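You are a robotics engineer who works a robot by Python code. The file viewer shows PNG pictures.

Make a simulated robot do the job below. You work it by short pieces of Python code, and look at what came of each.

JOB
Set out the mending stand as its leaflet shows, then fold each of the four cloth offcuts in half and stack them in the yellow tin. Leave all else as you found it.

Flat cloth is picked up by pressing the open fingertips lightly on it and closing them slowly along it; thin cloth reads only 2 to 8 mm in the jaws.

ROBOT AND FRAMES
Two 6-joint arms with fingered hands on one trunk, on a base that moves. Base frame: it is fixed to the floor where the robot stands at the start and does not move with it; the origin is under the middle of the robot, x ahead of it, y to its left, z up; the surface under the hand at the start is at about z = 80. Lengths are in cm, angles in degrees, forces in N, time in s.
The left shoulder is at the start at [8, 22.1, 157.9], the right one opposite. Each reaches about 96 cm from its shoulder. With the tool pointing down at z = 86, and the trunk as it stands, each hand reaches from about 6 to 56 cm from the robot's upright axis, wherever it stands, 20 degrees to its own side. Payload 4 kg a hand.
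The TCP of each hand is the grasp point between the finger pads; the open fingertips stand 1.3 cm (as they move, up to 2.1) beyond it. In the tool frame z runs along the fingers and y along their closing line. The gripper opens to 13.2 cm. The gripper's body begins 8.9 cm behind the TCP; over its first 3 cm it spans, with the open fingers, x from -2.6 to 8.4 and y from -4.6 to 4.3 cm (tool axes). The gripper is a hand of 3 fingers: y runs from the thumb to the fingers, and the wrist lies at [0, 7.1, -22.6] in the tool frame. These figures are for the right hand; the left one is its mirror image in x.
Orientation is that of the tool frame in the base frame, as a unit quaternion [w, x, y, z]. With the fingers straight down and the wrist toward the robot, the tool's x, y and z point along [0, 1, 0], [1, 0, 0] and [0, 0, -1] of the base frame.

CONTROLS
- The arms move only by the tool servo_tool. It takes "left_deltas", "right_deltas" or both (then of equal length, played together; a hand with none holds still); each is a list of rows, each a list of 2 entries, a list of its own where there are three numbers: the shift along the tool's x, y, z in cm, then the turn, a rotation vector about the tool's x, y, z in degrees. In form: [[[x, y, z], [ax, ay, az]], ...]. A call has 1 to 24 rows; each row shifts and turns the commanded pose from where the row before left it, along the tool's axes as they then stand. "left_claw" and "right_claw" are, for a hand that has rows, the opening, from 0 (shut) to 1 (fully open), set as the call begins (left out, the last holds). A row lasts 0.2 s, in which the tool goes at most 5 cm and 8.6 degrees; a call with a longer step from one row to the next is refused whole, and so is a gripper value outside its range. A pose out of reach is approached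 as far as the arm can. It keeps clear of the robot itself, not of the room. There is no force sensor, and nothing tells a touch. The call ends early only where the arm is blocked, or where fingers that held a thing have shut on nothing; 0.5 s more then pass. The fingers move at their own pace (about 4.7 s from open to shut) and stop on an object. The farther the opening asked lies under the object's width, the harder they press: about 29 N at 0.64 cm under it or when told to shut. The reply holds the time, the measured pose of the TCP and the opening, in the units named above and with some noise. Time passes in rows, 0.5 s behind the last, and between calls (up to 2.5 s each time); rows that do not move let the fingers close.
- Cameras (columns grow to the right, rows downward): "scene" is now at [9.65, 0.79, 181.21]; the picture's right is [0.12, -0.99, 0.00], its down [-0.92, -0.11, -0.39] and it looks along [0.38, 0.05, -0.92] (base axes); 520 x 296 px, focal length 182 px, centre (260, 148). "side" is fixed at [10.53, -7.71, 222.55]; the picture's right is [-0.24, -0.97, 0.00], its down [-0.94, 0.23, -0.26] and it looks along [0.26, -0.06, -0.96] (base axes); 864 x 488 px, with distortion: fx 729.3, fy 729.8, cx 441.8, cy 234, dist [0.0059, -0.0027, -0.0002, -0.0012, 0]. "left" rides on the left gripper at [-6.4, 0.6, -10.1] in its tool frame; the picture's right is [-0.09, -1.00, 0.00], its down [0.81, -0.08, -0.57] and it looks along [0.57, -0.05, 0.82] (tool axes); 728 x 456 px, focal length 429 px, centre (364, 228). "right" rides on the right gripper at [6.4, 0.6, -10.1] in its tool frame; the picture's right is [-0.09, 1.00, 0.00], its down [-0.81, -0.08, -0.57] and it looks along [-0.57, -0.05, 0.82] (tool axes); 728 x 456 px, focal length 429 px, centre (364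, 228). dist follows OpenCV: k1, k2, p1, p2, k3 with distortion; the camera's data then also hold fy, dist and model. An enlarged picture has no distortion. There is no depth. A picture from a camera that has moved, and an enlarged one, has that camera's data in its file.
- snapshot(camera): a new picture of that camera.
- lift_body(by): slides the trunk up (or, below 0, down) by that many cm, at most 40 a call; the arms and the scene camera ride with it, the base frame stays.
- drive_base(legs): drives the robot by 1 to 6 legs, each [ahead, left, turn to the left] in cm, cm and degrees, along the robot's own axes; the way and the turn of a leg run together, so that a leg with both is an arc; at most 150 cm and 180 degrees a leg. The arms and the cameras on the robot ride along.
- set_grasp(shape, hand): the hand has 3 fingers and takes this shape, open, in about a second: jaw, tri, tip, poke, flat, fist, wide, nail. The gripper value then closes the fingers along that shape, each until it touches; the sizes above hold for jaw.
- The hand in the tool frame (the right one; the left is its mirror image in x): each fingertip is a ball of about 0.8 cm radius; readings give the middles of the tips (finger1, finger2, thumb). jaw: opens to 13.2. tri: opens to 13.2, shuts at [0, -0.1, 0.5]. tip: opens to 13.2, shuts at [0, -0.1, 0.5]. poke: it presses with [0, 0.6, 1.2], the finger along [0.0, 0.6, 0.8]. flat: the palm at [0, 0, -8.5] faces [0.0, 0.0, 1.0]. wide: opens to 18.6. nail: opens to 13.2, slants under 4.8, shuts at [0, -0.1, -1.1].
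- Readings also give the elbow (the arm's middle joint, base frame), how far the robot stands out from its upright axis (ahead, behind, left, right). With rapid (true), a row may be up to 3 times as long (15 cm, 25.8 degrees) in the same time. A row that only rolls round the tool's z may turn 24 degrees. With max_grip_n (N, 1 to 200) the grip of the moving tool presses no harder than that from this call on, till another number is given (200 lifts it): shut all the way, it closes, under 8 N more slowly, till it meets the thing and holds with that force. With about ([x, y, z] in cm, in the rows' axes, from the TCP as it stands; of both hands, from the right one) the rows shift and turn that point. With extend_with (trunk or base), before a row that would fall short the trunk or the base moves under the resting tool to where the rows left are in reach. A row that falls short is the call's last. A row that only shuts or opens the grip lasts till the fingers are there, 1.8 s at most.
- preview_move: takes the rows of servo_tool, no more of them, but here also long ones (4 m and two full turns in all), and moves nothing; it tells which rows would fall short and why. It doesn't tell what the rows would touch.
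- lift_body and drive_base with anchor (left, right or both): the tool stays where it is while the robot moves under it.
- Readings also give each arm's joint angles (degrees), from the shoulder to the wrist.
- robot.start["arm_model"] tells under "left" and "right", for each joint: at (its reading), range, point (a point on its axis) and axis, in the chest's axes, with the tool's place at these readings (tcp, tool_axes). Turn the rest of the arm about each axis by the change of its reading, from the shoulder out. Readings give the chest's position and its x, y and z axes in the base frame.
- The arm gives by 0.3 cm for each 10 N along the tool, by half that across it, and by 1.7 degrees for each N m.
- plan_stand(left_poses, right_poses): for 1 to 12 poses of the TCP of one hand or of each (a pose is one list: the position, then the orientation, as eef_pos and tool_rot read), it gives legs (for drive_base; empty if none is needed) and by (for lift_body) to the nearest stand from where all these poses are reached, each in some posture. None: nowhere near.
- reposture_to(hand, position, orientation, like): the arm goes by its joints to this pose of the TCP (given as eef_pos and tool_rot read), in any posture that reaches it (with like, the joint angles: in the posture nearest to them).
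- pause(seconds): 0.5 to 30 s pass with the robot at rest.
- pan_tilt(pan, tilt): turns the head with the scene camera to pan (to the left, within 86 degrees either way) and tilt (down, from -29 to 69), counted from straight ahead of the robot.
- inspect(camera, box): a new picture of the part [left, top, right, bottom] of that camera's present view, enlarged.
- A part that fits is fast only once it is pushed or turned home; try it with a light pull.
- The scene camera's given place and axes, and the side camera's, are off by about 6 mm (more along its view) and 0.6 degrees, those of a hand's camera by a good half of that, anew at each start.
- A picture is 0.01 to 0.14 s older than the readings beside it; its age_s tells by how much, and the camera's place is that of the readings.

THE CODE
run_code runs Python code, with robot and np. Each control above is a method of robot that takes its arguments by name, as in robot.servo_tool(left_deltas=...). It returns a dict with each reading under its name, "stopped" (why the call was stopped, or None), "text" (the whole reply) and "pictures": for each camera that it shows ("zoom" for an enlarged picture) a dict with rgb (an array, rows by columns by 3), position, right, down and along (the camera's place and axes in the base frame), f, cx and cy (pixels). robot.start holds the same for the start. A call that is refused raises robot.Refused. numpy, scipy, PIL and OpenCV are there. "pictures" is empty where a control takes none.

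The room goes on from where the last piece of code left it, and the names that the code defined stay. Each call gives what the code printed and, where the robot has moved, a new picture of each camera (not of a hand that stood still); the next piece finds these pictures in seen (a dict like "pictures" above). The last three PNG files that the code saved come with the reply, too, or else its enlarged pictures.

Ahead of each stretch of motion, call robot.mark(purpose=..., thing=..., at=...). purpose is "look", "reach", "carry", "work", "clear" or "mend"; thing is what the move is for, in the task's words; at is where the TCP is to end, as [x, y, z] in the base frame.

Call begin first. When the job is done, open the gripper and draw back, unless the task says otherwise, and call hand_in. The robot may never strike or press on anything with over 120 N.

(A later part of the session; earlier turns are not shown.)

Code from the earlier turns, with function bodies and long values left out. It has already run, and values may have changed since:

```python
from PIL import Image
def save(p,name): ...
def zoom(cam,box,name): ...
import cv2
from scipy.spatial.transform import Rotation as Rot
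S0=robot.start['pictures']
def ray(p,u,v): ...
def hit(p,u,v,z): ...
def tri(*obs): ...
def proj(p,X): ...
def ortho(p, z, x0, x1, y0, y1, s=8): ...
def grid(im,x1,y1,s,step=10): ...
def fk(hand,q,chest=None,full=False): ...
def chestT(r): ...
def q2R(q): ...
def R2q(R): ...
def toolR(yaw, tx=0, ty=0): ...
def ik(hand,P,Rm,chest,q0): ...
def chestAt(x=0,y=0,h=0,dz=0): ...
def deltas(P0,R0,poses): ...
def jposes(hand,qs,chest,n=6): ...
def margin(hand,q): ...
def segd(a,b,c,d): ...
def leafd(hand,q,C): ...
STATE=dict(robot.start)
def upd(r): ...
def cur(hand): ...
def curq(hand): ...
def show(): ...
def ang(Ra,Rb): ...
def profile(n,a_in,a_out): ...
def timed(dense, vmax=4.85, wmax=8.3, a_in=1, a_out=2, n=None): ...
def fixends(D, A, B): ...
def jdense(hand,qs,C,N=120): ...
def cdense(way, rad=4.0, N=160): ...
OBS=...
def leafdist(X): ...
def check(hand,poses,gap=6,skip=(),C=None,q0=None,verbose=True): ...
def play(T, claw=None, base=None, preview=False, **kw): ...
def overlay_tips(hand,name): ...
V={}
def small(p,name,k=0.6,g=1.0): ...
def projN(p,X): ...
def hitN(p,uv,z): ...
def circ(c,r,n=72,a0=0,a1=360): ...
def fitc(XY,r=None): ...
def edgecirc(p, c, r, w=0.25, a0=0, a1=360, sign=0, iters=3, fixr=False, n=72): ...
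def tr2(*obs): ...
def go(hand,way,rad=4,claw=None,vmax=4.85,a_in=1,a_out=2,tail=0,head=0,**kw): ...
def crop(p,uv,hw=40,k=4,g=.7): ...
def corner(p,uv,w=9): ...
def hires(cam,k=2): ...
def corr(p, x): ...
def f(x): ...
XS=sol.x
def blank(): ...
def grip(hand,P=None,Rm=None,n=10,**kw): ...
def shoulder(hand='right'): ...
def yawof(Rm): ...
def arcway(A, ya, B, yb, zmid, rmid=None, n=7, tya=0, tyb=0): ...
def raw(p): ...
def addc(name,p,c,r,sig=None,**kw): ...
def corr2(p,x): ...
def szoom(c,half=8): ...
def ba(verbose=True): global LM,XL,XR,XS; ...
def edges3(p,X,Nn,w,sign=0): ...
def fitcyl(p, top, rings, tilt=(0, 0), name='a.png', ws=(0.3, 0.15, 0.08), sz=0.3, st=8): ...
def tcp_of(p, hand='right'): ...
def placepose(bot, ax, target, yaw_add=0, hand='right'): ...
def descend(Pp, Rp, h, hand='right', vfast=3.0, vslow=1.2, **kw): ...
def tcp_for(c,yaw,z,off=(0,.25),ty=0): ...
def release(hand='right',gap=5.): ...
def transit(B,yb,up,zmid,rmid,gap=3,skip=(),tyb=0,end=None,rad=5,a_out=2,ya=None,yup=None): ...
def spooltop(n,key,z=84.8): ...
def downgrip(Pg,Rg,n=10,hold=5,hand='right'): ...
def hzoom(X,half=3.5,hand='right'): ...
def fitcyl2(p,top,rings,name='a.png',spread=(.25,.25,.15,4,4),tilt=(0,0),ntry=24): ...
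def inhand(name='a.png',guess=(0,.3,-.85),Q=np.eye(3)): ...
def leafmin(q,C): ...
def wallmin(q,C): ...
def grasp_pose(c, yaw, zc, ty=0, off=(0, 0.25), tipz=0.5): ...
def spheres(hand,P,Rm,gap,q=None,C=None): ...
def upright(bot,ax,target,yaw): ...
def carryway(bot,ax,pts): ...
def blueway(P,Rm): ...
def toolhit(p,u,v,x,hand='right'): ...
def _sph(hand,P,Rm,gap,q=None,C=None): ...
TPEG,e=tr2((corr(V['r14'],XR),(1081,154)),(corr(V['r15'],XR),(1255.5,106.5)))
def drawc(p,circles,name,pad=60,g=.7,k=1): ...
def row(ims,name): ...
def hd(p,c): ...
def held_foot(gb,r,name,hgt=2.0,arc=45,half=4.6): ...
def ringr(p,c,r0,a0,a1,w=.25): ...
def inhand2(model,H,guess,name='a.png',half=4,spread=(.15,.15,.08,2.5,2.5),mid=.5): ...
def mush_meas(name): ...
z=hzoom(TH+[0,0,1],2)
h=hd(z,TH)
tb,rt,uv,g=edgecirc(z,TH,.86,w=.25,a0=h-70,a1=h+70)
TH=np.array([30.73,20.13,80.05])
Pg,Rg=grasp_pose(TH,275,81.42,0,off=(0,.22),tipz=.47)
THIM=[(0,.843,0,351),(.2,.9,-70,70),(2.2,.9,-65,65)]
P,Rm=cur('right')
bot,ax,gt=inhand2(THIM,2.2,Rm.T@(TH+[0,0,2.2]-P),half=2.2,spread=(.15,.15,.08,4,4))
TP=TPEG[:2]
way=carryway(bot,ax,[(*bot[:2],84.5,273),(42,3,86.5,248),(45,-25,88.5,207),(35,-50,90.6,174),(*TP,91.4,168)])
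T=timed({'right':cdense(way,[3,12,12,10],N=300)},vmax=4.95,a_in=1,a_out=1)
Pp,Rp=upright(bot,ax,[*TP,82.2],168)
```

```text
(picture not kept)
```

```python
way=carryway(bot,ax,[(*bot[:2],84.5,273),(42,3,86.5,248),(45,-25,88.5,207),(35,-50,90.9,172),(*TP,91.8,160)])
T=timed({'right':cdense(way,[3,12,12,10],N=300)},vmax=4.85,a_in=1,a_out=1); check('right',T['right'],gap=1.2)
robot.mark(purpose='carry',thing='thimble',at=Pp.tolist())
r=play(T); show(); print(STATE['right_fingertips']); bot,ax,gt=inhand2(THIM,2.2,gt,half=2.2,spread=(.15,.15,.08,4,4))
z2=hzoom([*TP,83.5],2.5); co=edgecirc(z2,[*TP,83.8],.2,w=.14,sign=-1); print(co[0],co[1],co[3]); drawc(z2,[(co[0],co[1])],'b.png',pad=200)
Pp,Rp=upright(bot,ax,[*TP,82.2],160); check('right',[(Pp+[0,0,h_],Rp) for h_ in(6,4,2,0)],gap=2.6);
```

```text
right 24 rows; joint margin (np.float64(9.8), 18, [67.0, 7.0, 122.0, 30.0, -105.0, 139.0]) max step 9 end q [ 82.  29.  90.  32. -99. 129.] near: {'table': (2.1, 'held', 0), 'white': (3.7, 'held', 17), 'yellow': (3.9, 'held', 18), 'cap': (1.5, 'held', 21)}
left [46.54 65.8  96.22] yaw 174.9 z [ 0.  0. -1.] gap 6.54 q [  59.   28.   96.   36. -101.  130.]
right [ 24.6  -76.62  93.55] yaw 159.7 z [-0.07  0.03 -1.  ] gap 0.72 q [  83.   29.   90.   32. -100.  129.]
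t 173.3 chest [5.11, -0.01, 133.9] base [5.09, 0.04, 0.2]
[[1.28, 0.97, 0.47], [-1.18, 1.15, 0.66], [-0.04, -1.23, 0.4]]
top [ 24.34 -76.54  93.94] tilt [0.79 1.37] scores [np.float64(0.81), np.float64(0.81), np.float64(0.81), np.float64(0.81), np.float64(0.81), np.float64(0.81)]
top in tool [ 0.01  0.3  -0.37] bottom in tool [0.01 0.18 1.83] bottom [ 24.29 -76.51  91.74]
[ 24.65 -76.37  83.8 ] 0.19893476875289134 0.83
right 4 rows; joint margin (np.float64(20.2), 0, [83.0, 27.0, 88.0, 32.0, -95.0, 126.0]) max step 5 end q [ 83.  24.  82.  32. -87. 121.] near: {'cap': (1.6, 'fing', 3), 'socket': (2.4, 'fing', 3), 'black': (1.1, 'kn', 3), 'table': (1.9, 'held', 3), 'blue': (4.0, 'kn', 3)}
at 173 s; pictures: scene, right, side, a.png, b.png
```

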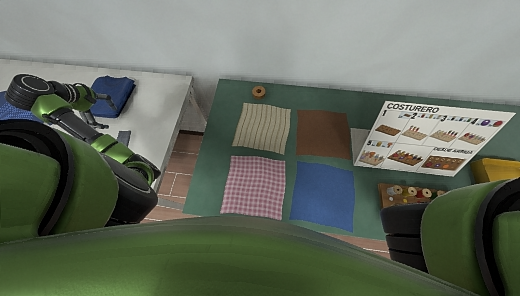

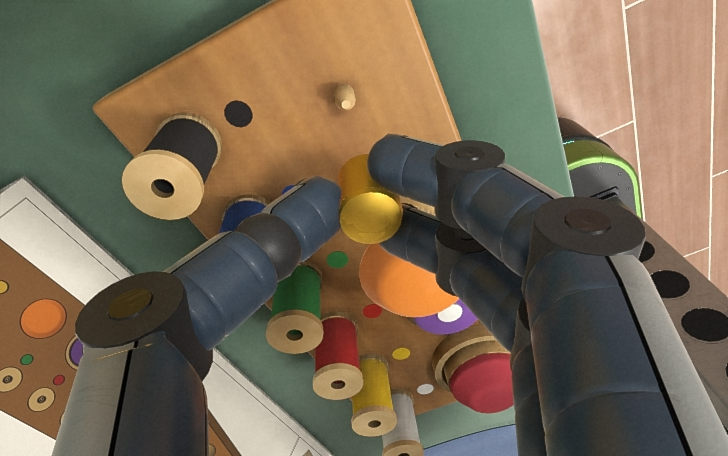

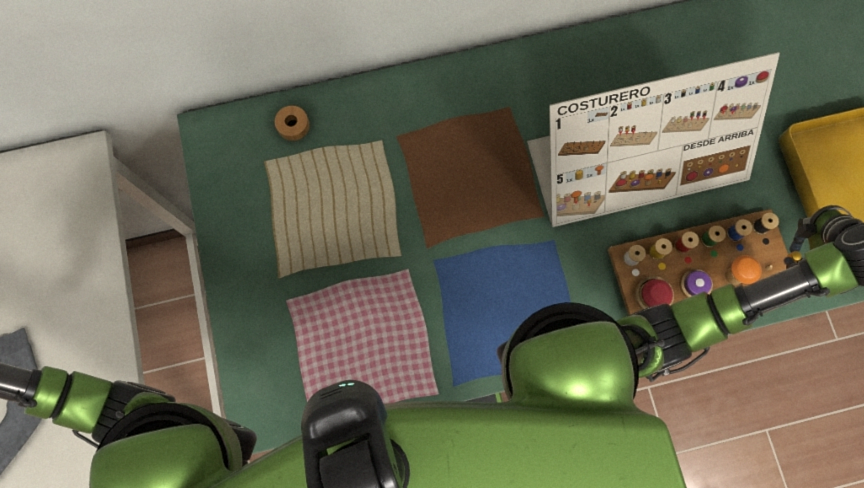

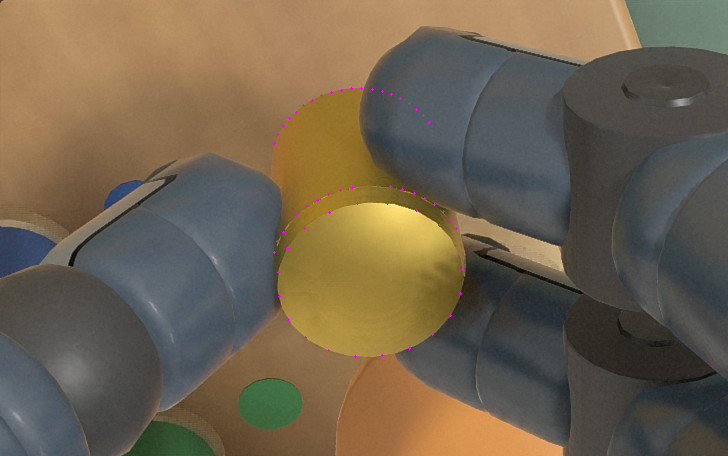

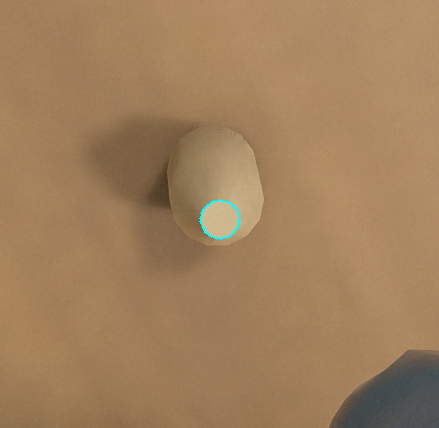

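```python
TP=np.array([24.66,-76.39]); Pp,Rp=placepose(bot,ax,[*TP,82.28]); r=descend(Pp,Rp,2.1,vslow=.8); show(); print(Pp)
bot,ax,gt2=inhand2(THIM,2.2,gt,half=2.6,spread=(.15,.15,.08,4,4))
```

```text
left [46.52 65.79 96.23] yaw 174.9 z [ 0.  0. -1.] gap 6.54 q [  59.   28.   96.   36. -101.  130.]
right [ 24.94 -76.49  84.11] yaw 159.7 z [-0.05  0.02 -1.  ] gap 0.72 q [ 83.  24.  82.  32. -87. 121.]
t 175.8 chest [5.1, -0.02, 133.9] base [5.09, 0.04, 0.2]
[ 24.92 -76.48  84.1 ]
top [ 24.69 -76.4   84.51] tilt [-0.07  0.05] scores [np.float64(0.84), np.float64(0.84), np.float64(0.84), np.float64(0.84), np.float64(0.84), np.float64(0.84)]
top in tool [ 0.    0.29 -0.38] bottom in tool [0.   0.17 1.82] bottom [ 24.69 -76.4   82.31]
at 176 s; pictures: scene, right, side, a.png
```

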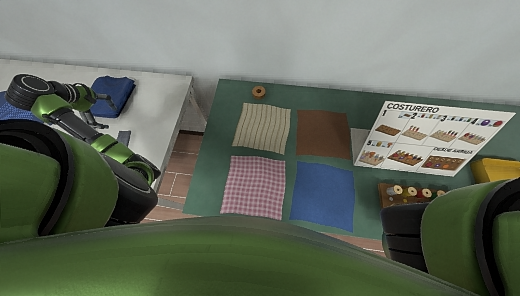

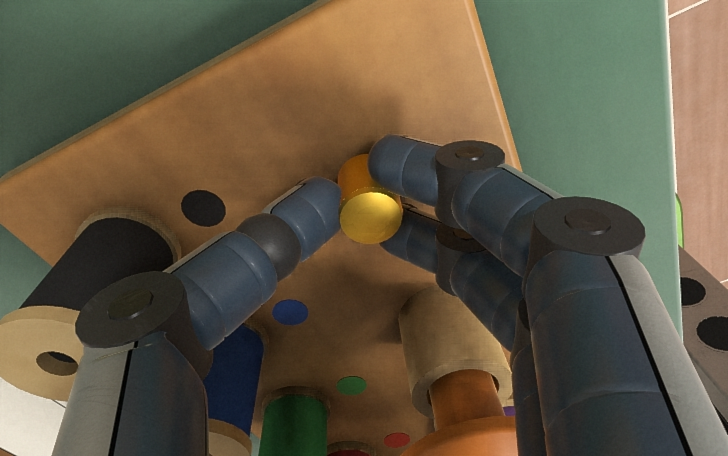

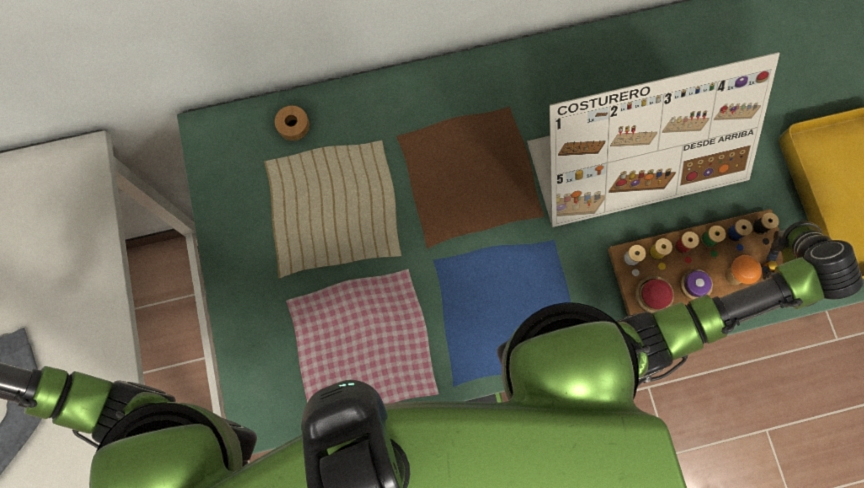

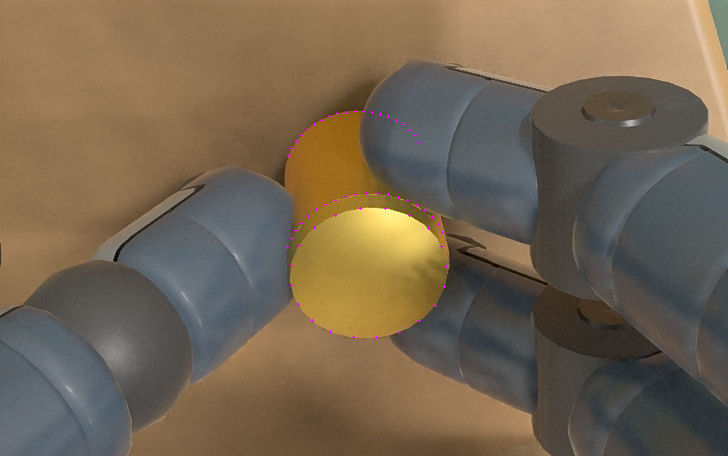

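```python
V['s2']=hires('side',4); s2=corr2(V['s2'],XS)
def orth(p,z,x0,x1,y0,y1,s=20,g=.7): return np.clip(255*(ortho(p,z,x0,x1,y0,y1,s)/255.)**g,0,255).astype(np.uint8)
im=orth(s2,80.15,12,76,-42,22,16); Image.fromarray(grid(im,76,22,16,5)).save('a.png')
c2=V['c2']; k=4/3
print('table back right',hit(c2,1535*k,312*k,80.05),'back left',hit(c2,668*k,232*k,80.05))
s1c=corr2(V['s1'],XS); st_=szoom([35,-97,83],22); save(st_,'b.png')
Image.fromarray(grid(orth(c2,85,12,60,-125,-80,16),60,-80,16,5)).save('c.png')
```

```text
table back right [  84.82 -127.33   80.05] back left [84.58 31.55 80.05]
at 176 s; pictures: a.png, b.png, c.png
```

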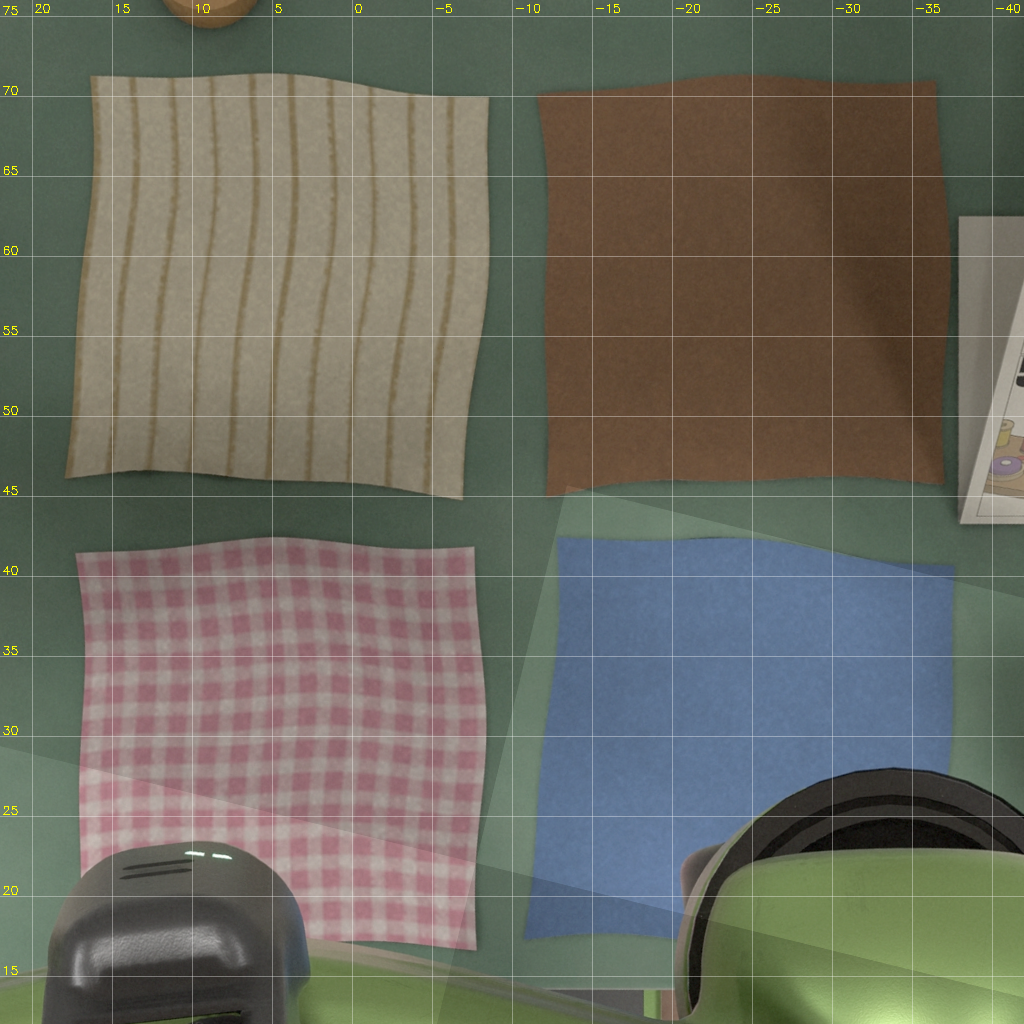

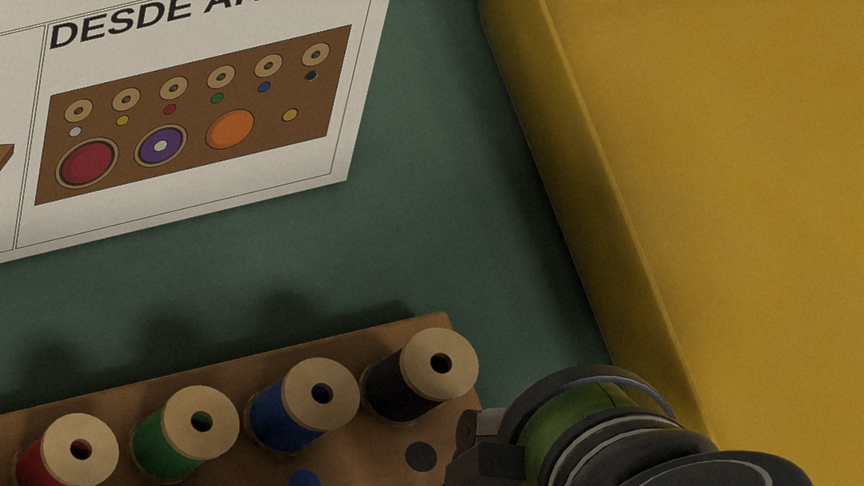

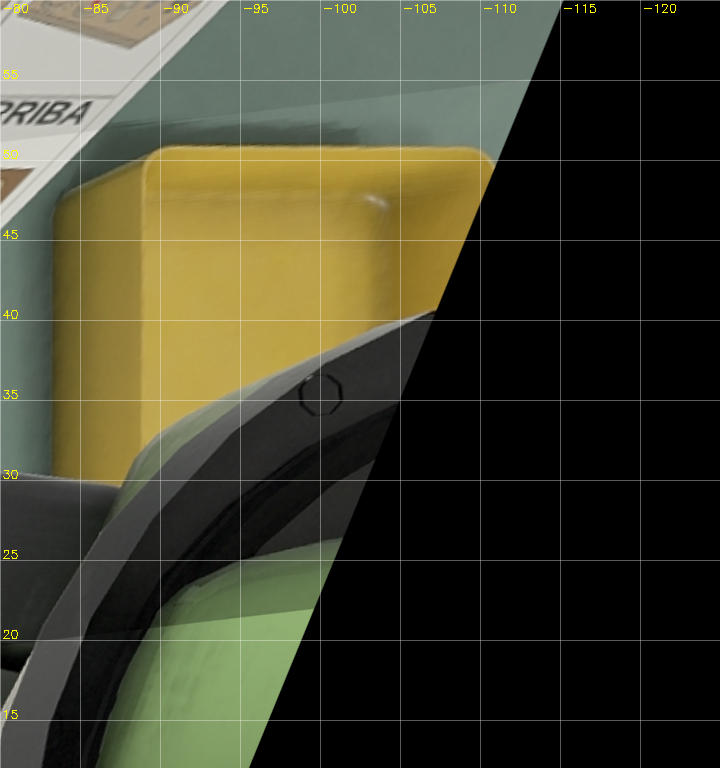

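```python
l2c=V['l2']
def hity(p,u,v,y):
    o,d=ray(p,u,v); return o+d*(y-o[1])/d[1]
for y in(29,30,31): print(y,[hity(l2c,u/.6,v/.6,y).round(1) for u,v in((292,612),(352,612),(378,570),(420,462),(700,568))])
sd=corr(S0['side'],XS); print('tin foot left',hit(sd,779,134,80.05),hit(sd,830,270,80.05),'rim',[ (hit(sd,789,127,z),hit(sd,836,272,z)) for z in(85,86)])
seed={'right':[0,20,0,90,20,-80,140],'left':[0,20,0,90,20,-80,140]}
YAW={'right':270,'left':90}
def mg(hand,X,C,Rm=None):
    q,e=ik(hand,np.array(X,float),toolR(YAW[hand]) if Rm is None else Rm,C,seed[hand]); return round(margin(hand,q) if e<.05 else -e)
for near,far in(('right','left'),('left','right')):
    print('near',near)
    for by in(-86,-93):
        for bx,dz in((0,0),(0,-10),(4,-5)):
            C=chestAt(bx,by,0,dz); print(' base',bx,by,'dz',dz,'near',[[mg(near,(25.5,y,z),C) for y in(-93,-100,-107)] for z in(82.5,93,103)],'far',[[mg(far,(44.7,y,z),C) for y in(-93,-100,-107)] for z in(82.5,93,103)])
    for n,(bx,by),y,xs in(('striped',(5,0),4.6,(48.7,68.3)),('pink',(0,0),4.8,(20,39.4)),('brown',(5,-15),-24.3,(48.7,68.3)),('blue',(0,-24),-24.3,(20,39.4))):
        print(' ',n,[(dz,mg(near,(xs[0],y,81.3),chestAt(bx,by,0,dz)),mg(far,(xs[1],y,81.3),chestAt(bx,by,0,dz))) for dz in(0,-8,-14,-20,-24)])
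```

```text
29 [array([16.2, 29. , 73.7]), array([20.4, 29. , 73.7]), array([21.1, 29. , 69.6]), array([21.1, 29. , 56.7]), array([45.4, 29. , 69.4])]
30 [array([16.8, 30. , 74.5]), array([20.9, 30. , 74.5]), array([21.6, 30. , 70.6]), array([21.6, 30. , 58. ]), array([45.3, 30. , 70.4])]
31 [array([17.4, 31. , 75.3]), array([21.4, 31. , 75.3]), array([22.1, 31. , 71.5]), array([22.1, 31. , 59.2]), array([45.2, 31. , 71.3])]
tin foot left [ 51.34 -89.59  80.05] [ 21.51 -89.19  80.05] rim [(array([ 50.87, -89.24,  85.  ]), array([ 20.48, -87.33,  85.  ])), (array([ 50.57, -88.65,  86.  ]), array([ 20.41, -86.75,  86.  ]))]
near right
 base 0 -86 dz 0 near [[43, 41, 31], [35, 33, 18], [18, 16, 6]] far [[49, 34, -1], [47, 53, 51], [33, 39, 40]]
 base 0 -86 dz -10 near [[36, 34, 19], [18, 16, 6], [3, 1, -2]] far [[48, 54, 52], [33, 39, 40], [20, 25, 31]]
 base 4 -86 dz -5 near [[35, 32, 24], [23, 22, 12], [7, 5, 0]] far [[56, 57, 48], [41, 45, 41], [27, 32, 33]]
 base 0 -93 dz 0 near [[49, 43, 41], [39, 35, 33], [22, 18, 16]] far [[56, 49, 34], [41, 47, 53], [28, 33, 39]]
 base 0 -93 dz -10 near [[40, 36, 34], [22, 18, 16], [8, 3, 1]] far [[42, 48, 54], [28, 33, 39], [14, 20, 25]]
 base 4 -93 dz -5 near [[42, 35, 32], [27, 23, 22], [11, 7, 5]] far [[49, 56, 57], [35, 41, 45], [22, 27, 32]]
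  striped [(0, 50, -5), (-8, 50, 0), (-14, 42, 41), (-20, 34, 31), (-24, 28, 26)]
  pink [(0, 45, 53), (-8, 35, 43), (-14, 30, 35), (-20, 24, 27), (-24, 18, 21)]
  brown [(0, 48, -7), (-8, 37, -3), (-14, 29, 0), (-20, 21, 42), (-24, 16, 39)]
  blue [(0, 44, 59), (-8, 39, 48), (-14, 31, 40), (-20, 20, 31), (-24, 14, 26)]
near left
 base 0 -86 dz 0 near [[51, 43, 38], [39, 31, 25], [28, 24, 19]] far [[49, 42, 35], [34, 27, 20], [21, 15, 8]]
 base 0 -86 dz -10 near [[40, 31, 26], [28, 24, 19], [14, 18, 14]] far [[35, 28, 21], [21, 15, 8], [8, 2, -2]]
 base 4 -86 dz -5 near [[37, 28, 23], [28, 20, 16], [18, 15, 11]] far [[42, 35, 27], [29, 21, 13], [15, 8, 1]]
 base 0 -93 dz 0 near [[49, 51, 43], [39, 39, 31], [22, 28, 24]] far [[56, 49, 42], [41, 34, 27], [28, 21, 15]]
 base 0 -93 dz -10 near [[40, 40, 31], [22, 28, 24], [8, 14, 18]] far [[42, 35, 28], [28, 21, 15], [14, 8, 2]]
 base 4 -93 dz -5 near [[41, 37, 28], [27, 28, 20], [11, 18, 15]] far [[49, 42, 35], [35, 29, 21], [22, 15, 8]]
  striped [(0, 53, -6), (-8, 42, -2), (-14, 34, 30), (-20, 26, 40), (-24, 21, 34)]
  pink [(0, 40, 59), (-8, 34, 52), (-14, 28, 43), (-20, 17, 35), (-24, 11, 30)]
  brown [(0, 43, -4), (-8, 54, 0), (-14, 46, 37), (-20, 37, 28), (-24, 32, 23)]
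  blue [(0, 45, 58), (-8, 39, 47), (-14, 31, 39), (-20, 21, 31), (-24, 14, 26)]
at 176 s; pictures: none, as the robot has not moved
```

```python
def outline(p,z,x0,x1,y0,y1,s=16,bg='green'):
    im=cv2.GaussianBlur(ortho(p,z,x0,x1,y0,y1,s).astype(np.float32),(0,0),1.); n=im/(im.sum(2,keepdims=True)+1)
    green=(n[...,1]-np.maximum(n[...,0],n[...,2]))>.022
    m=cv2.morphologyEx((~green).astype(np.uint8),cv2.MORPH_OPEN,np.ones((5,5),np.uint8)); k,lab=cv2.connectedComponents(m); m=lab==lab[m.shape[0]//2,m.shape[1]//2]
    return m,(lambda r:x1-r/s),(lambda c:y1-c/s)
def midline(p,box,inset=2.9):
    m,X,Y=outline(p,80.15,*box); c=int(np.mean(np.where(m[m.shape[0]//2])[0][[0,-1]])); rr=np.where(m[:,c])[0]; xf,xn=X(rr[0]),X(rr[-1]); out=[]
    for x in(xn+inset,(xn+xf)/2,xf-inset):
        cc=np.where(m[int(round((box[1]-x)*16))])[0]; out.append((round(x,2),round((Y(cc[0])+Y(cc[-1]))/2,2),round(Y(cc[0])-Y(cc[-1]),2)))
    return out
BOX=dict(striped=(44,73,-10,19.5),brown=(43.8,73,-37.7,-10.5),pink=(15,43.6,-9.6,19),blue=(15,43.8,-39,-9.6))
MID={}
for n,p in(('striped',s2),('brown',s2),('pink',corr2(V['s0'],XS)),('blue',s2)): MID[n]=midline(p,BOX[n]); print(n,MID[n])
robot.mark(purpose='clear',thing='thimble',at=(cur('right')[0]+[0,0,8]).tolist())
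r=release(gap=2.4); HELD=None; OBS['thimble']=(*TP,.9,84.4)
def pinchR(hand,lean=0):
    # fingers straight down, the thumb level with the fingers; lean: top of the hand toward -y
    Rm=toolR(YAW[hand])@Rot.from_euler('x',1.0,degrees=True).as_matrix()
    return Rot.from_euler('x',lean,degrees=True).as_matrix()@Rm
for h in('left','right'): Rm=pinchR(h); print(h,[(Rm@np.array(t))[2].round(3) for t in([0,3.05,.49],[0,-3.15,.38])])
```

```text
striped [(np.float64(48.84), np.float64(5.25), np.float64(24.75)), (np.float64(58.69), np.float64(4.25), np.float64(25.5)), (np.float64(68.54), np.float64(3.84), np.float64(24.69))]
brown [(np.float64(48.84), np.float64(-24.53), np.float64(24.69)), (np.float64(58.66), np.float64(-24.75), np.float64(25.38)), (np.float64(68.47), np.float64(-24.16), np.float64(24.81))]
pink [(np.float64(19.94), np.float64(4.69), np.float64(24.75)), (np.float64(29.76), np.float64(4.28), np.float64(25.31)), (np.float64(39.58), np.float64(4.72), np.float64(24.81))]
blue [(np.float64(24.76), np.float64(-25.22), np.float64(27.5)), (np.float64(32.14), np.float64(-24.91), np.float64(25.25)), (np.float64(39.52), np.float64(-25.22), np.float64(24.75))]
left [np.float64(-0.543), np.float64(-0.325)]
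right [np.float64(-0.543), np.float64(-0.325)]
at 177 s; pictures: scene, right, side
```

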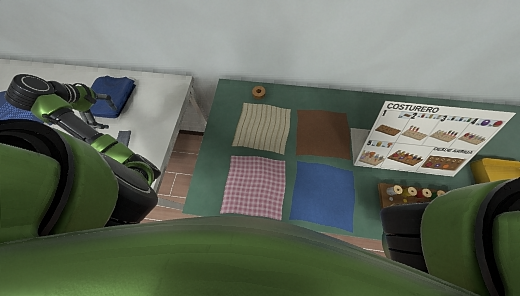

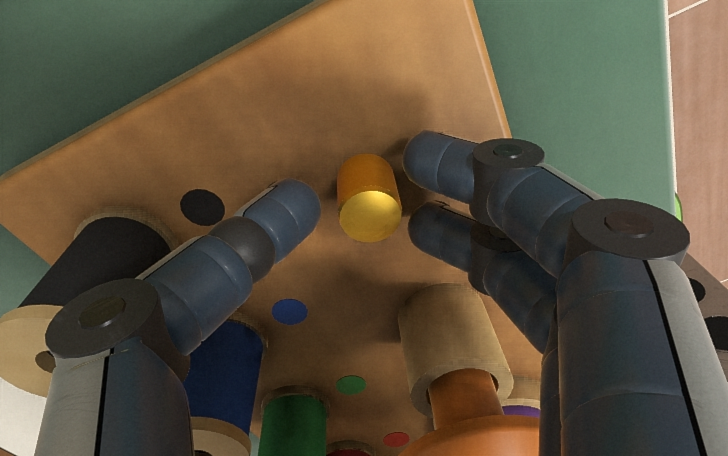

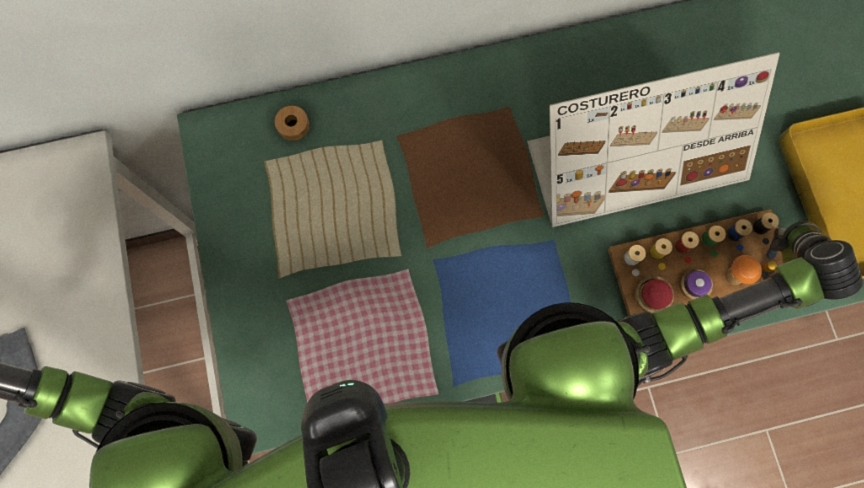

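```python
def pinchR(hand,lean=0,dyaw=0):
    Rm=toolR(YAW[hand]+dyaw)@Rot.from_euler('x',-1.0,degrees=True).as_matrix()
    return Rot.from_euler('x',lean,degrees=True).as_matrix()@Rm
def ends(n):
    (xn,yn,_),(xm,ym,_),(xf,yf,_)=MID[n]; dy=np.degrees(np.arctan2(yf-yn,xf-xn)); b=(ym-(yn+yf)/2)*.3
    return {'right':np.array([xn,yn+b]),'left':np.array([xf,yf+b])},dy
E,dy=ends('striped'); print(E,dy)
P,Rm=cur('right'); PL,RL=cur('left'); ZH=85.
wr=[(P,Rm),(P+[0,0,9.3],Rm),([35,-50,92.5],toolR(178)),([44,-26,90.5],toolR(222)),([48,-4,88],toolR(258)),(np.r_[E['right'],ZH],pinchR('right',0,dy))]
wl=[(PL,RL),([60,35,93],toolR(130)),([67.5,9,89],toolR(95)),(np.r_[E['left'],ZH],pinchR('left',0,dy))]
T=timed({'right':cdense(wr,[3,10,10,6],N=240),'left':cdense(wl,[15,5],N=240)},vmax=4.8,a_out=2)
check('right',T['right'],gap=3.2); check('left',T['left'],gap=5); rr=play(T,preview=True); blank()
```

```text
{'right': array([48.84,  5.16]), 'left': array([68.54,  3.75])} -4.093884270918988
right 22 rows; joint margin (np.float64(10.1), 6, [68.0, 5.0, 124.0, 35.0, -105.0, 135.0]) max step 9 end q [-30.   7. 107.  31. -90. 131.] near: {'thimble': (1.4, 'tip', 0), 'socket': (2.7, 'tip', 0), 'cap': (1.6, 'fing', 0), 'black': (1.9, 'fing', 0), 'white': (4.0, 'tip', 8), 'table': (3.6, 'tip', 21)}
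left 22 rows; joint margin (np.float64(8.9), 6, [37.0, 19.0, 106.0, 39.0, -106.0, 127.0]) max step 6 end q [-12.  32.  69.  39. -94. 103.] near: {'table': (3.6, 'tip', 21)}
['every row is in reach']
at 177 s; pictures: scene, side, a.png
```

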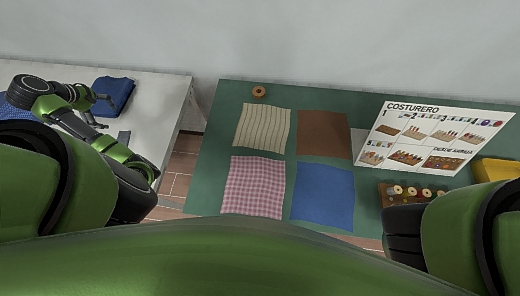

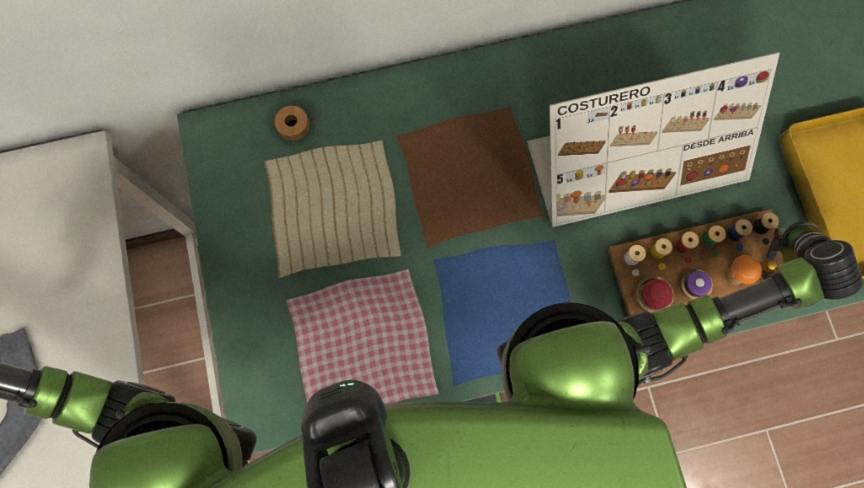

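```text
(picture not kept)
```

```python
wr[1]=(P+[0,0,10.2],Rm); wr[2]=([35,-50,93],toolR(178))
T=timed({'right':cdense(wr,[3,10,10,6],N=240),'left':cdense(wl,[15,5],N=240)},vmax=4.8,a_in=2,a_out=2); print(len(T['right']))
robot.mark(purpose='reach',thing='striped cloth offcut',at=[*E['right'].tolist(),81.4])
r=play(T,claw={'right':4.5/13.2,'left':4.5/13.2}); show(); print(STATE['right_fingertips'],STATE['left_fingertips'])
V['r23']=hires('right',2); V['l23']=hires('left',2); save(szoom([29,-64,84],22),'a.png')
```

```text
22
left [68.62  3.87 84.94] yaw 85.8 z [-0.    0.02 -1.  ] gap 4.48 q [-12.  32.  71.  39. -95. 104.]
right [48.62  5.29 85.07] yaw 265.9 z [-0.   -0.02 -1.  ] gap 4.41 q [-31.   6. 108.  31. -90. 132.]
t 183.0 chest [5.27, 0.02, 133.9] base [5.09, 0.04, 0.2]
[[1.13, 3.08, 0.58], [-1.15, 2.96, 0.58], [0.03, -3.04, 0.41]] [[-1.13, 3.0, 0.55], [1.16, 3.01, 0.52], [0.08, -3.15, 0.4]]
at 183 s; pictures: scene, right, left, side, a.png
```

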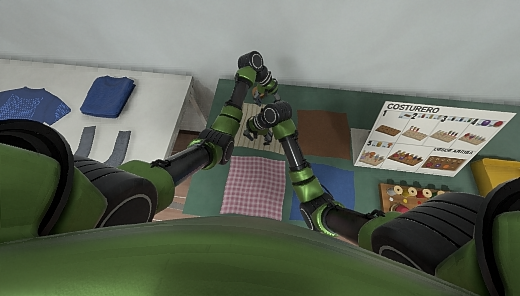

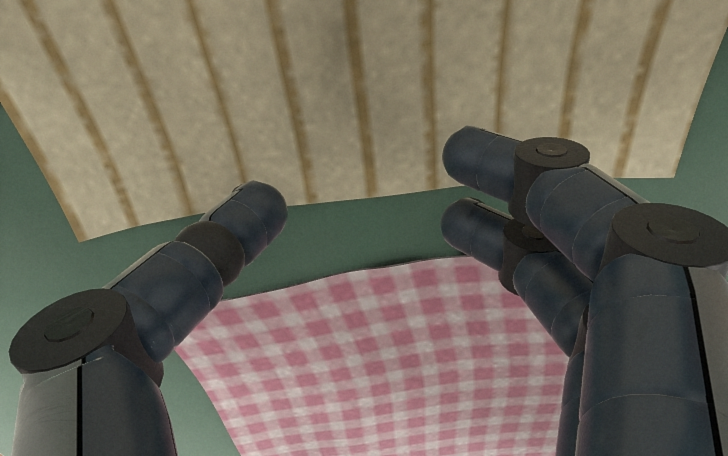

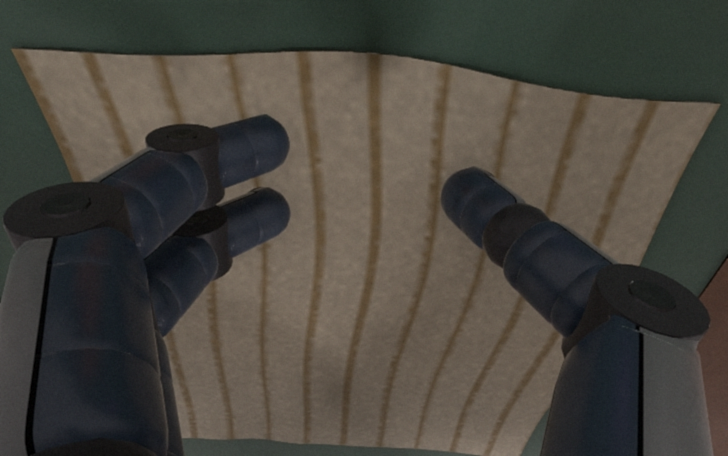

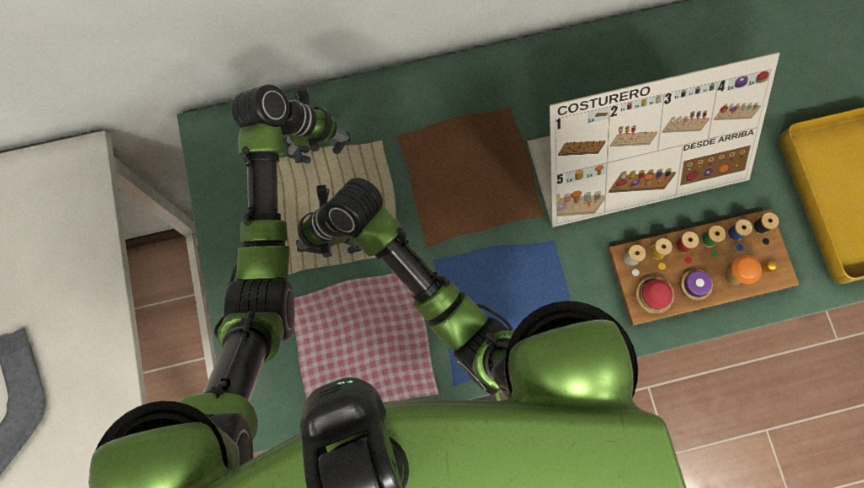

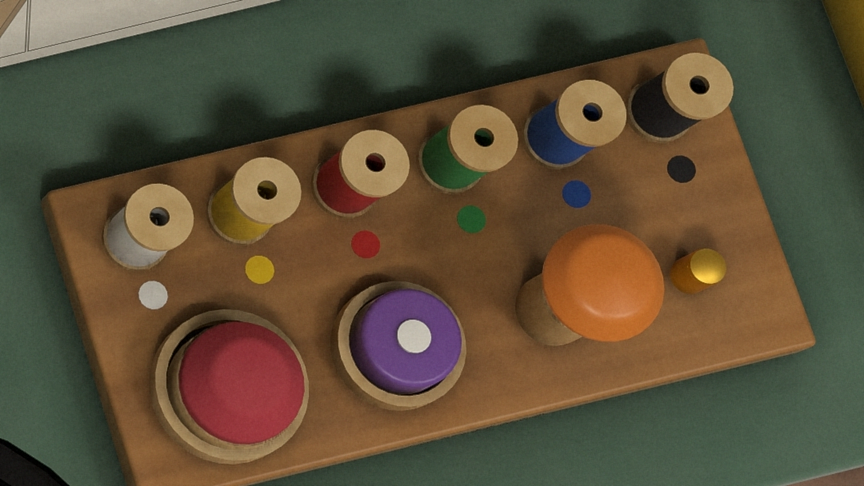

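```python
CMD={}
def both(paths,claw=None,track=False,**kw):
    # paths: hand -> list of poses (equal length); with track, rows start from the last commanded pose
    r=play(paths,claw=claw,base=CMD if track else None,**kw)
    for h in paths: CMD[h]=paths[h][-1]
    return r
def tipsz():
    for h in('left','right'):
        P,Rm=cur(h); print(h,'cmd-meas',(CMD[h][0]-P) if h in CMD else None,'tip bottoms',[round((P+Rm@np.array(t))[2]-.8,2) for t in STATE[h+'_fingertips']],STATE[h+'_fingertips'])
def touch(E,dy,z):
    return both({h:[(np.r_[E[h],zz],pinchR(h,0,dy)) for zz in(83.6,82.4,81.8,z+.15,z)] for h in E})
r=touch(E,dy,81.25); show(); tipsz()
```

```text
left [68.57  3.69 81.51] yaw 85.8 z [ 0.01  0.01 -1.  ] gap 4.52 q [-12.  31.  66.  39. -90. 100.]
right [48.87  5.19 81.51] yaw 265.9 z [ 0.   -0.02 -1.  ] gap 4.56 q [-30.   5. 103.  32. -85. 128.]
t 184.6 chest [5.14, 0.01, 133.91] base [5.09, 0.04, 0.2]
left cmd-meas [-0.03  0.06 -0.26] tip bottoms [np.float64(80.19), np.float64(80.2), np.float64(80.24)] [[-1.13, 3.0, 0.55], [1.16, 3.01, 0.52], [0.03, -3.17, 0.45]]
right cmd-meas [-0.03 -0.03 -0.26] tip bottoms [np.float64(80.18), np.float64(80.24), np.float64(80.25)] [[1.13, 3.08, 0.58], [-1.23, 3.08, 0.52], [0.03, -3.04, 0.41]]
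at 185 s; pictures: scene, right, left, side
```

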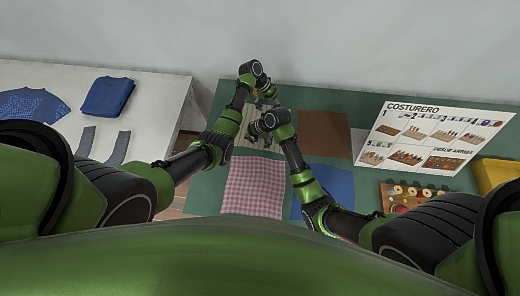

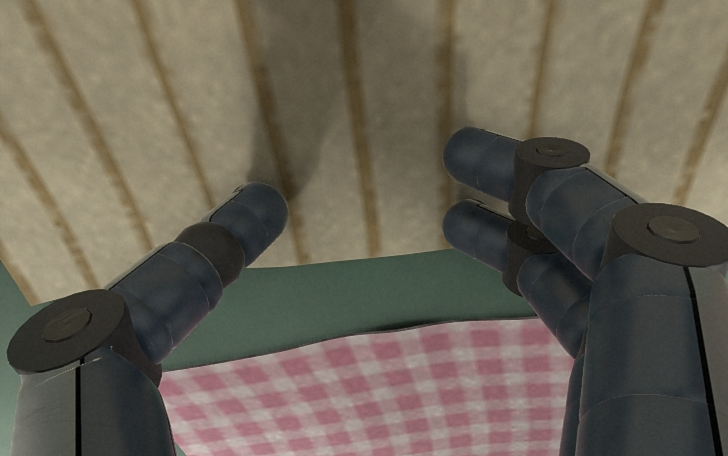

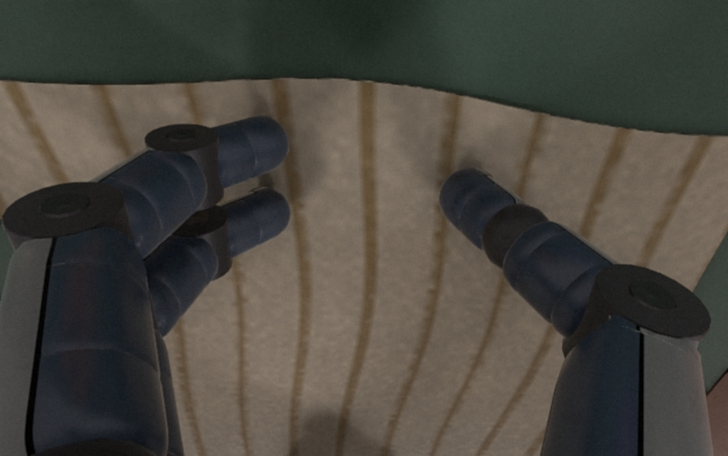

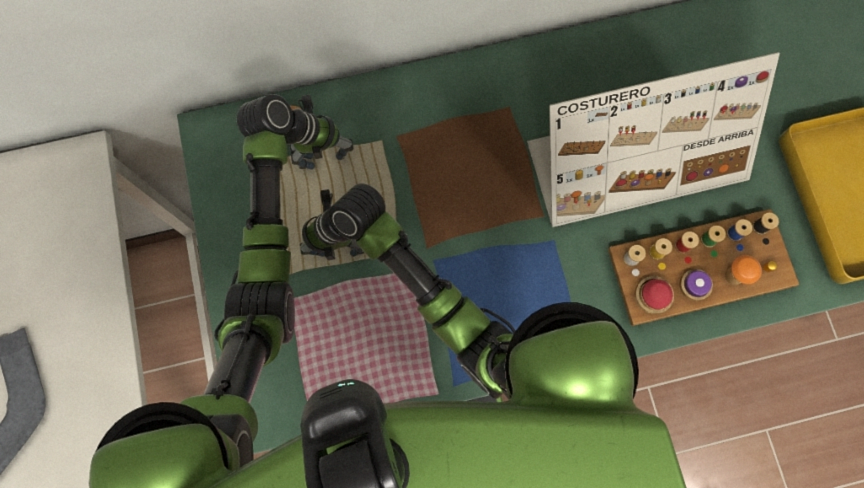

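```python
robot.mark(purpose='work',thing='striped cloth offcut',at=[*E['right'].tolist(),81.4])
r=both({h:[CMD[h]]*9 for h in CMD},claw={'left':0,'right':0},track=True,max_grip_n=25); show(); tipsz()
save(dict(robot.inspect(camera='scene',box=[220,85,310,165])['pictures']['zoom']),'a.png')
```

```text
left [68.54  3.74 81.41] yaw 85.8 z [ 0.    0.01 -1.  ] gap 0.65 q [-12.  31.  66.  39. -90. 100.]
right [48.91  5.2  81.51] yaw 265.8 z [ 0.   -0.01 -1.  ] gap 0.99 q [-30.   5. 104.  31. -85. 128.]
t 189.1 chest [5.17, 0.02, 133.9] base [5.09, 0.04, 0.2]
left cmd-meas [ 0.    0.01 -0.16] tip bottoms [np.float64(80.45), np.float64(80.43), np.float64(80.44)] [[-1.18, -0.27, 0.16], [1.27, -0.27, 0.17], [0.09, -1.5, 0.15]]
right cmd-meas [-0.07 -0.04 -0.26] tip bottoms [np.float64(80.38), np.float64(80.6), np.float64(80.59)] [[1.19, -0.36, 0.33], [-1.2, 0.11, 0.11], [0.01, -1.46, 0.1]]
at 189 s; pictures: scene, right, left, side, a.png
```

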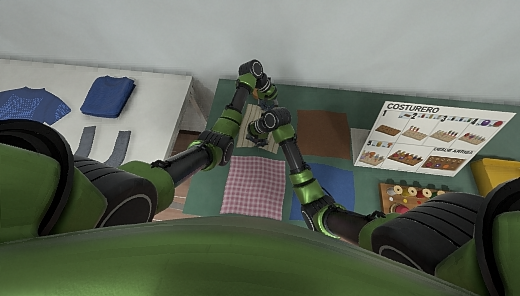

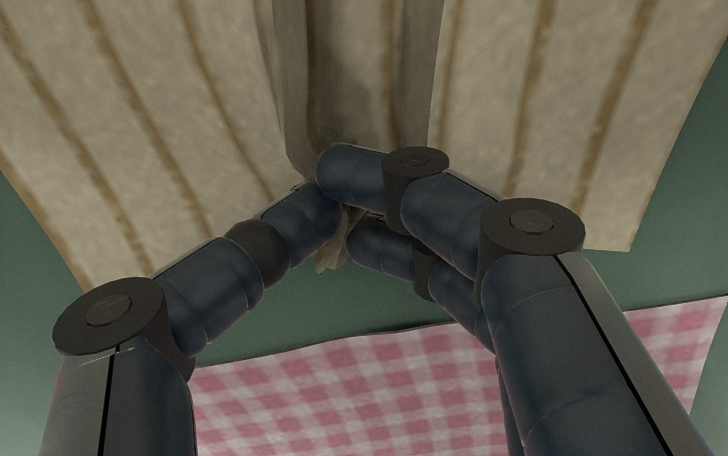

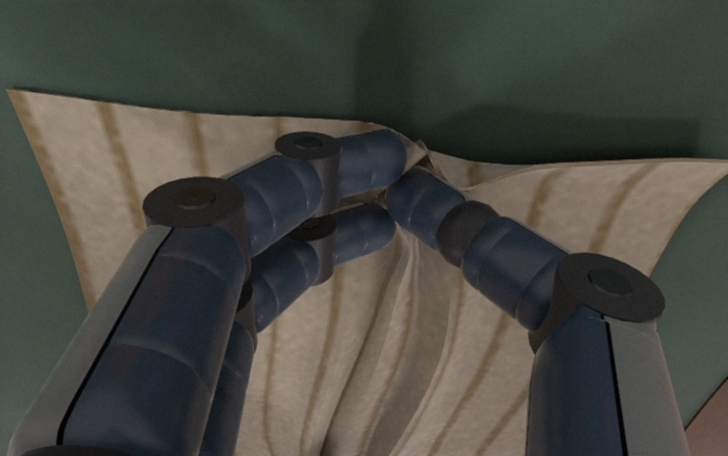

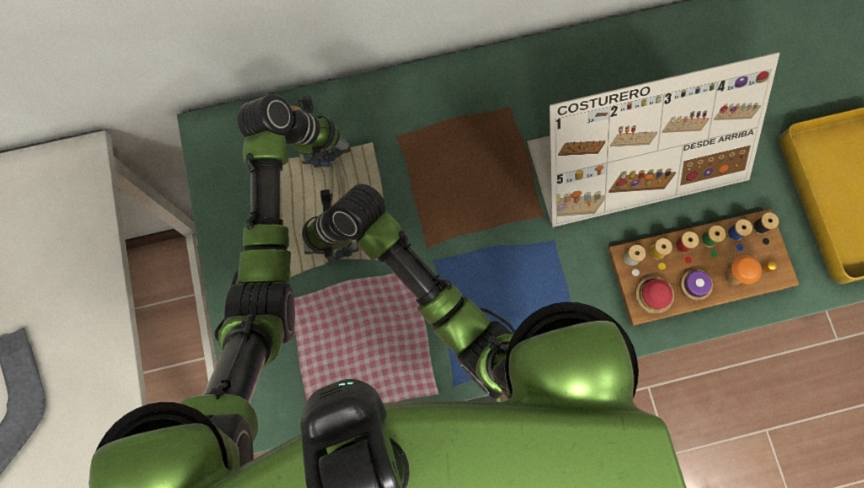

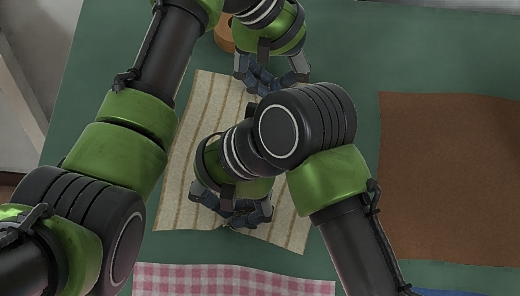

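```python
robot.mark(purpose='work',thing='striped cloth offcut',at=[*E['right'].tolist(),103.3])
r=upd(robot.lift_body(by=5)); show(); print(STATE['right_fingertips'],STATE['left_fingertips'])
save(dict(robot.inspect(camera='scene',box=[220,85,310,165])['pictures']['zoom']),'a.png')
```

```text
left [68.55  3.75 86.19] yaw 85.8 z [ 0.    0.01 -1.  ] gap 0.61 q [-12.  31.  66.  39. -90. 100.]
right [48.91  5.15 86.22] yaw 265.8 z [ 0.   -0.02 -1.  ] gap 0.84 q [-30.   5. 103.  31. -84. 128.]
t 190.5 chest [5.3, 0.02, 138.83] base [5.09, 0.04, 0.2]
[[1.19, -0.36, 0.33], [-1.2, 0.11, 0.11], [0.0, -1.42, 0.1]] [[-1.18, -0.27, 0.16], [1.15, -0.31, 0.31], [0.09, -1.5, 0.15]]
at 191 s; pictures: scene, right, left, side, a.png
```

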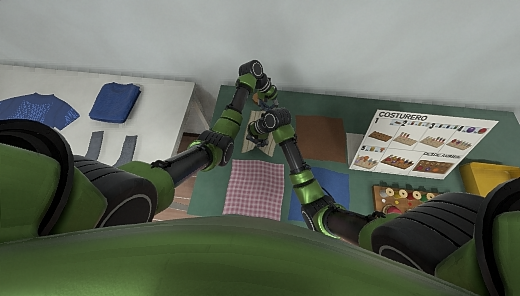

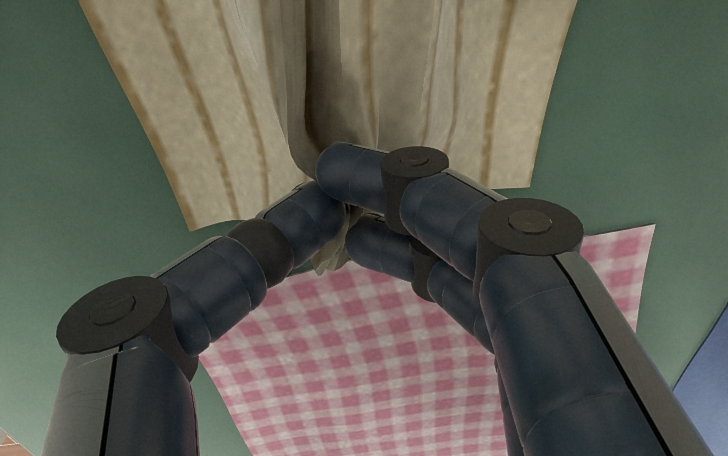

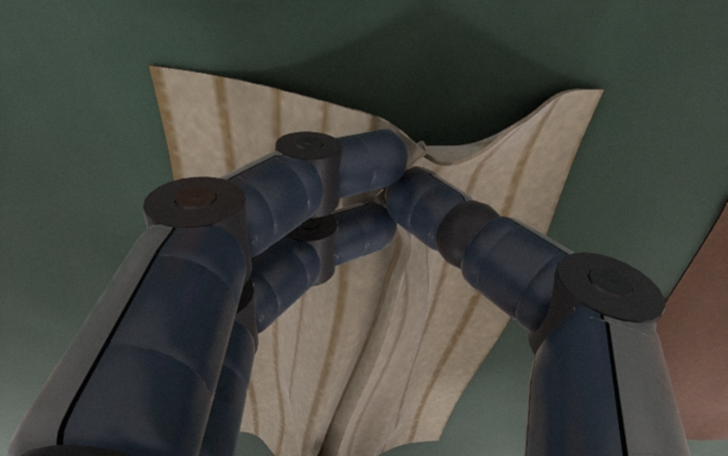

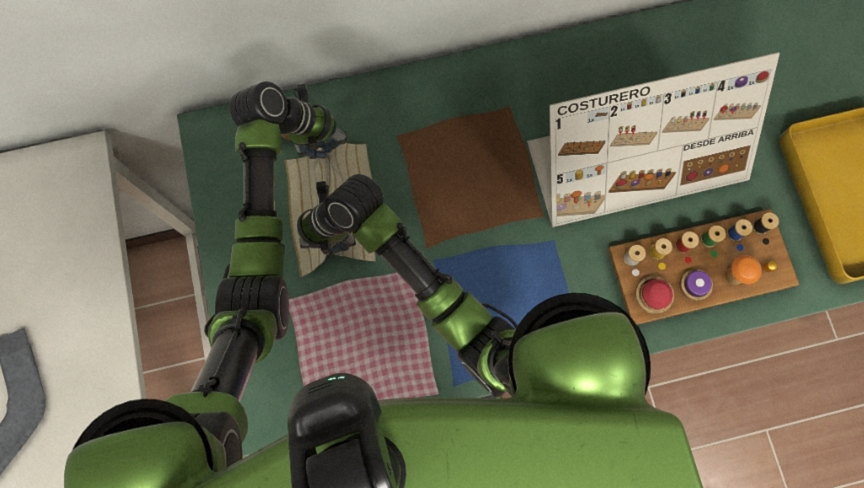

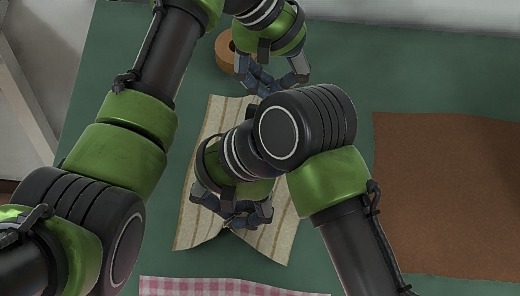

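```python
r=upd(robot.lift_body(by=17)); show()
def scz(X,half=18,name=None):
    p=robot.snapshot(camera='scene')['pictures']['scene']; u,v=proj(p,X); hh=max(25,half*p['f']/((np.array(X)-p['position'])@p['along'])); hw=hh*520/296
    u=np.clip(u,hw,520-hw);v=np.clip(v,hh,296-hh); z=dict(robot.inspect(camera='scene',box=[float(u-hw),float(v-hh),float(u+hw),float(v+hh)])['pictures']['zoom'])
    if name: small(z,name,2,.7)
    return z
scz([58,4,95],16,'a.png'); small(szoom([58,4,95],26),'b.png',1,.7)
```

```text
left [ 68.49   3.77 103.13] yaw 85.8 z [ 0.    0.01 -1.  ] gap 0.61 q [-12.  31.  66.  39. -90. 100.]
right [ 48.91   5.15 103.12] yaw 265.8 z [-0.   -0.02 -1.  ] gap 0.84 q [-30.   5. 103.  31. -84. 128.]
t 193.1 chest [5.29, 0.02, 155.87] base [5.09, 0.04, 0.2]
at 193 s; pictures: scene, right, left, side, a.png, b.png
```

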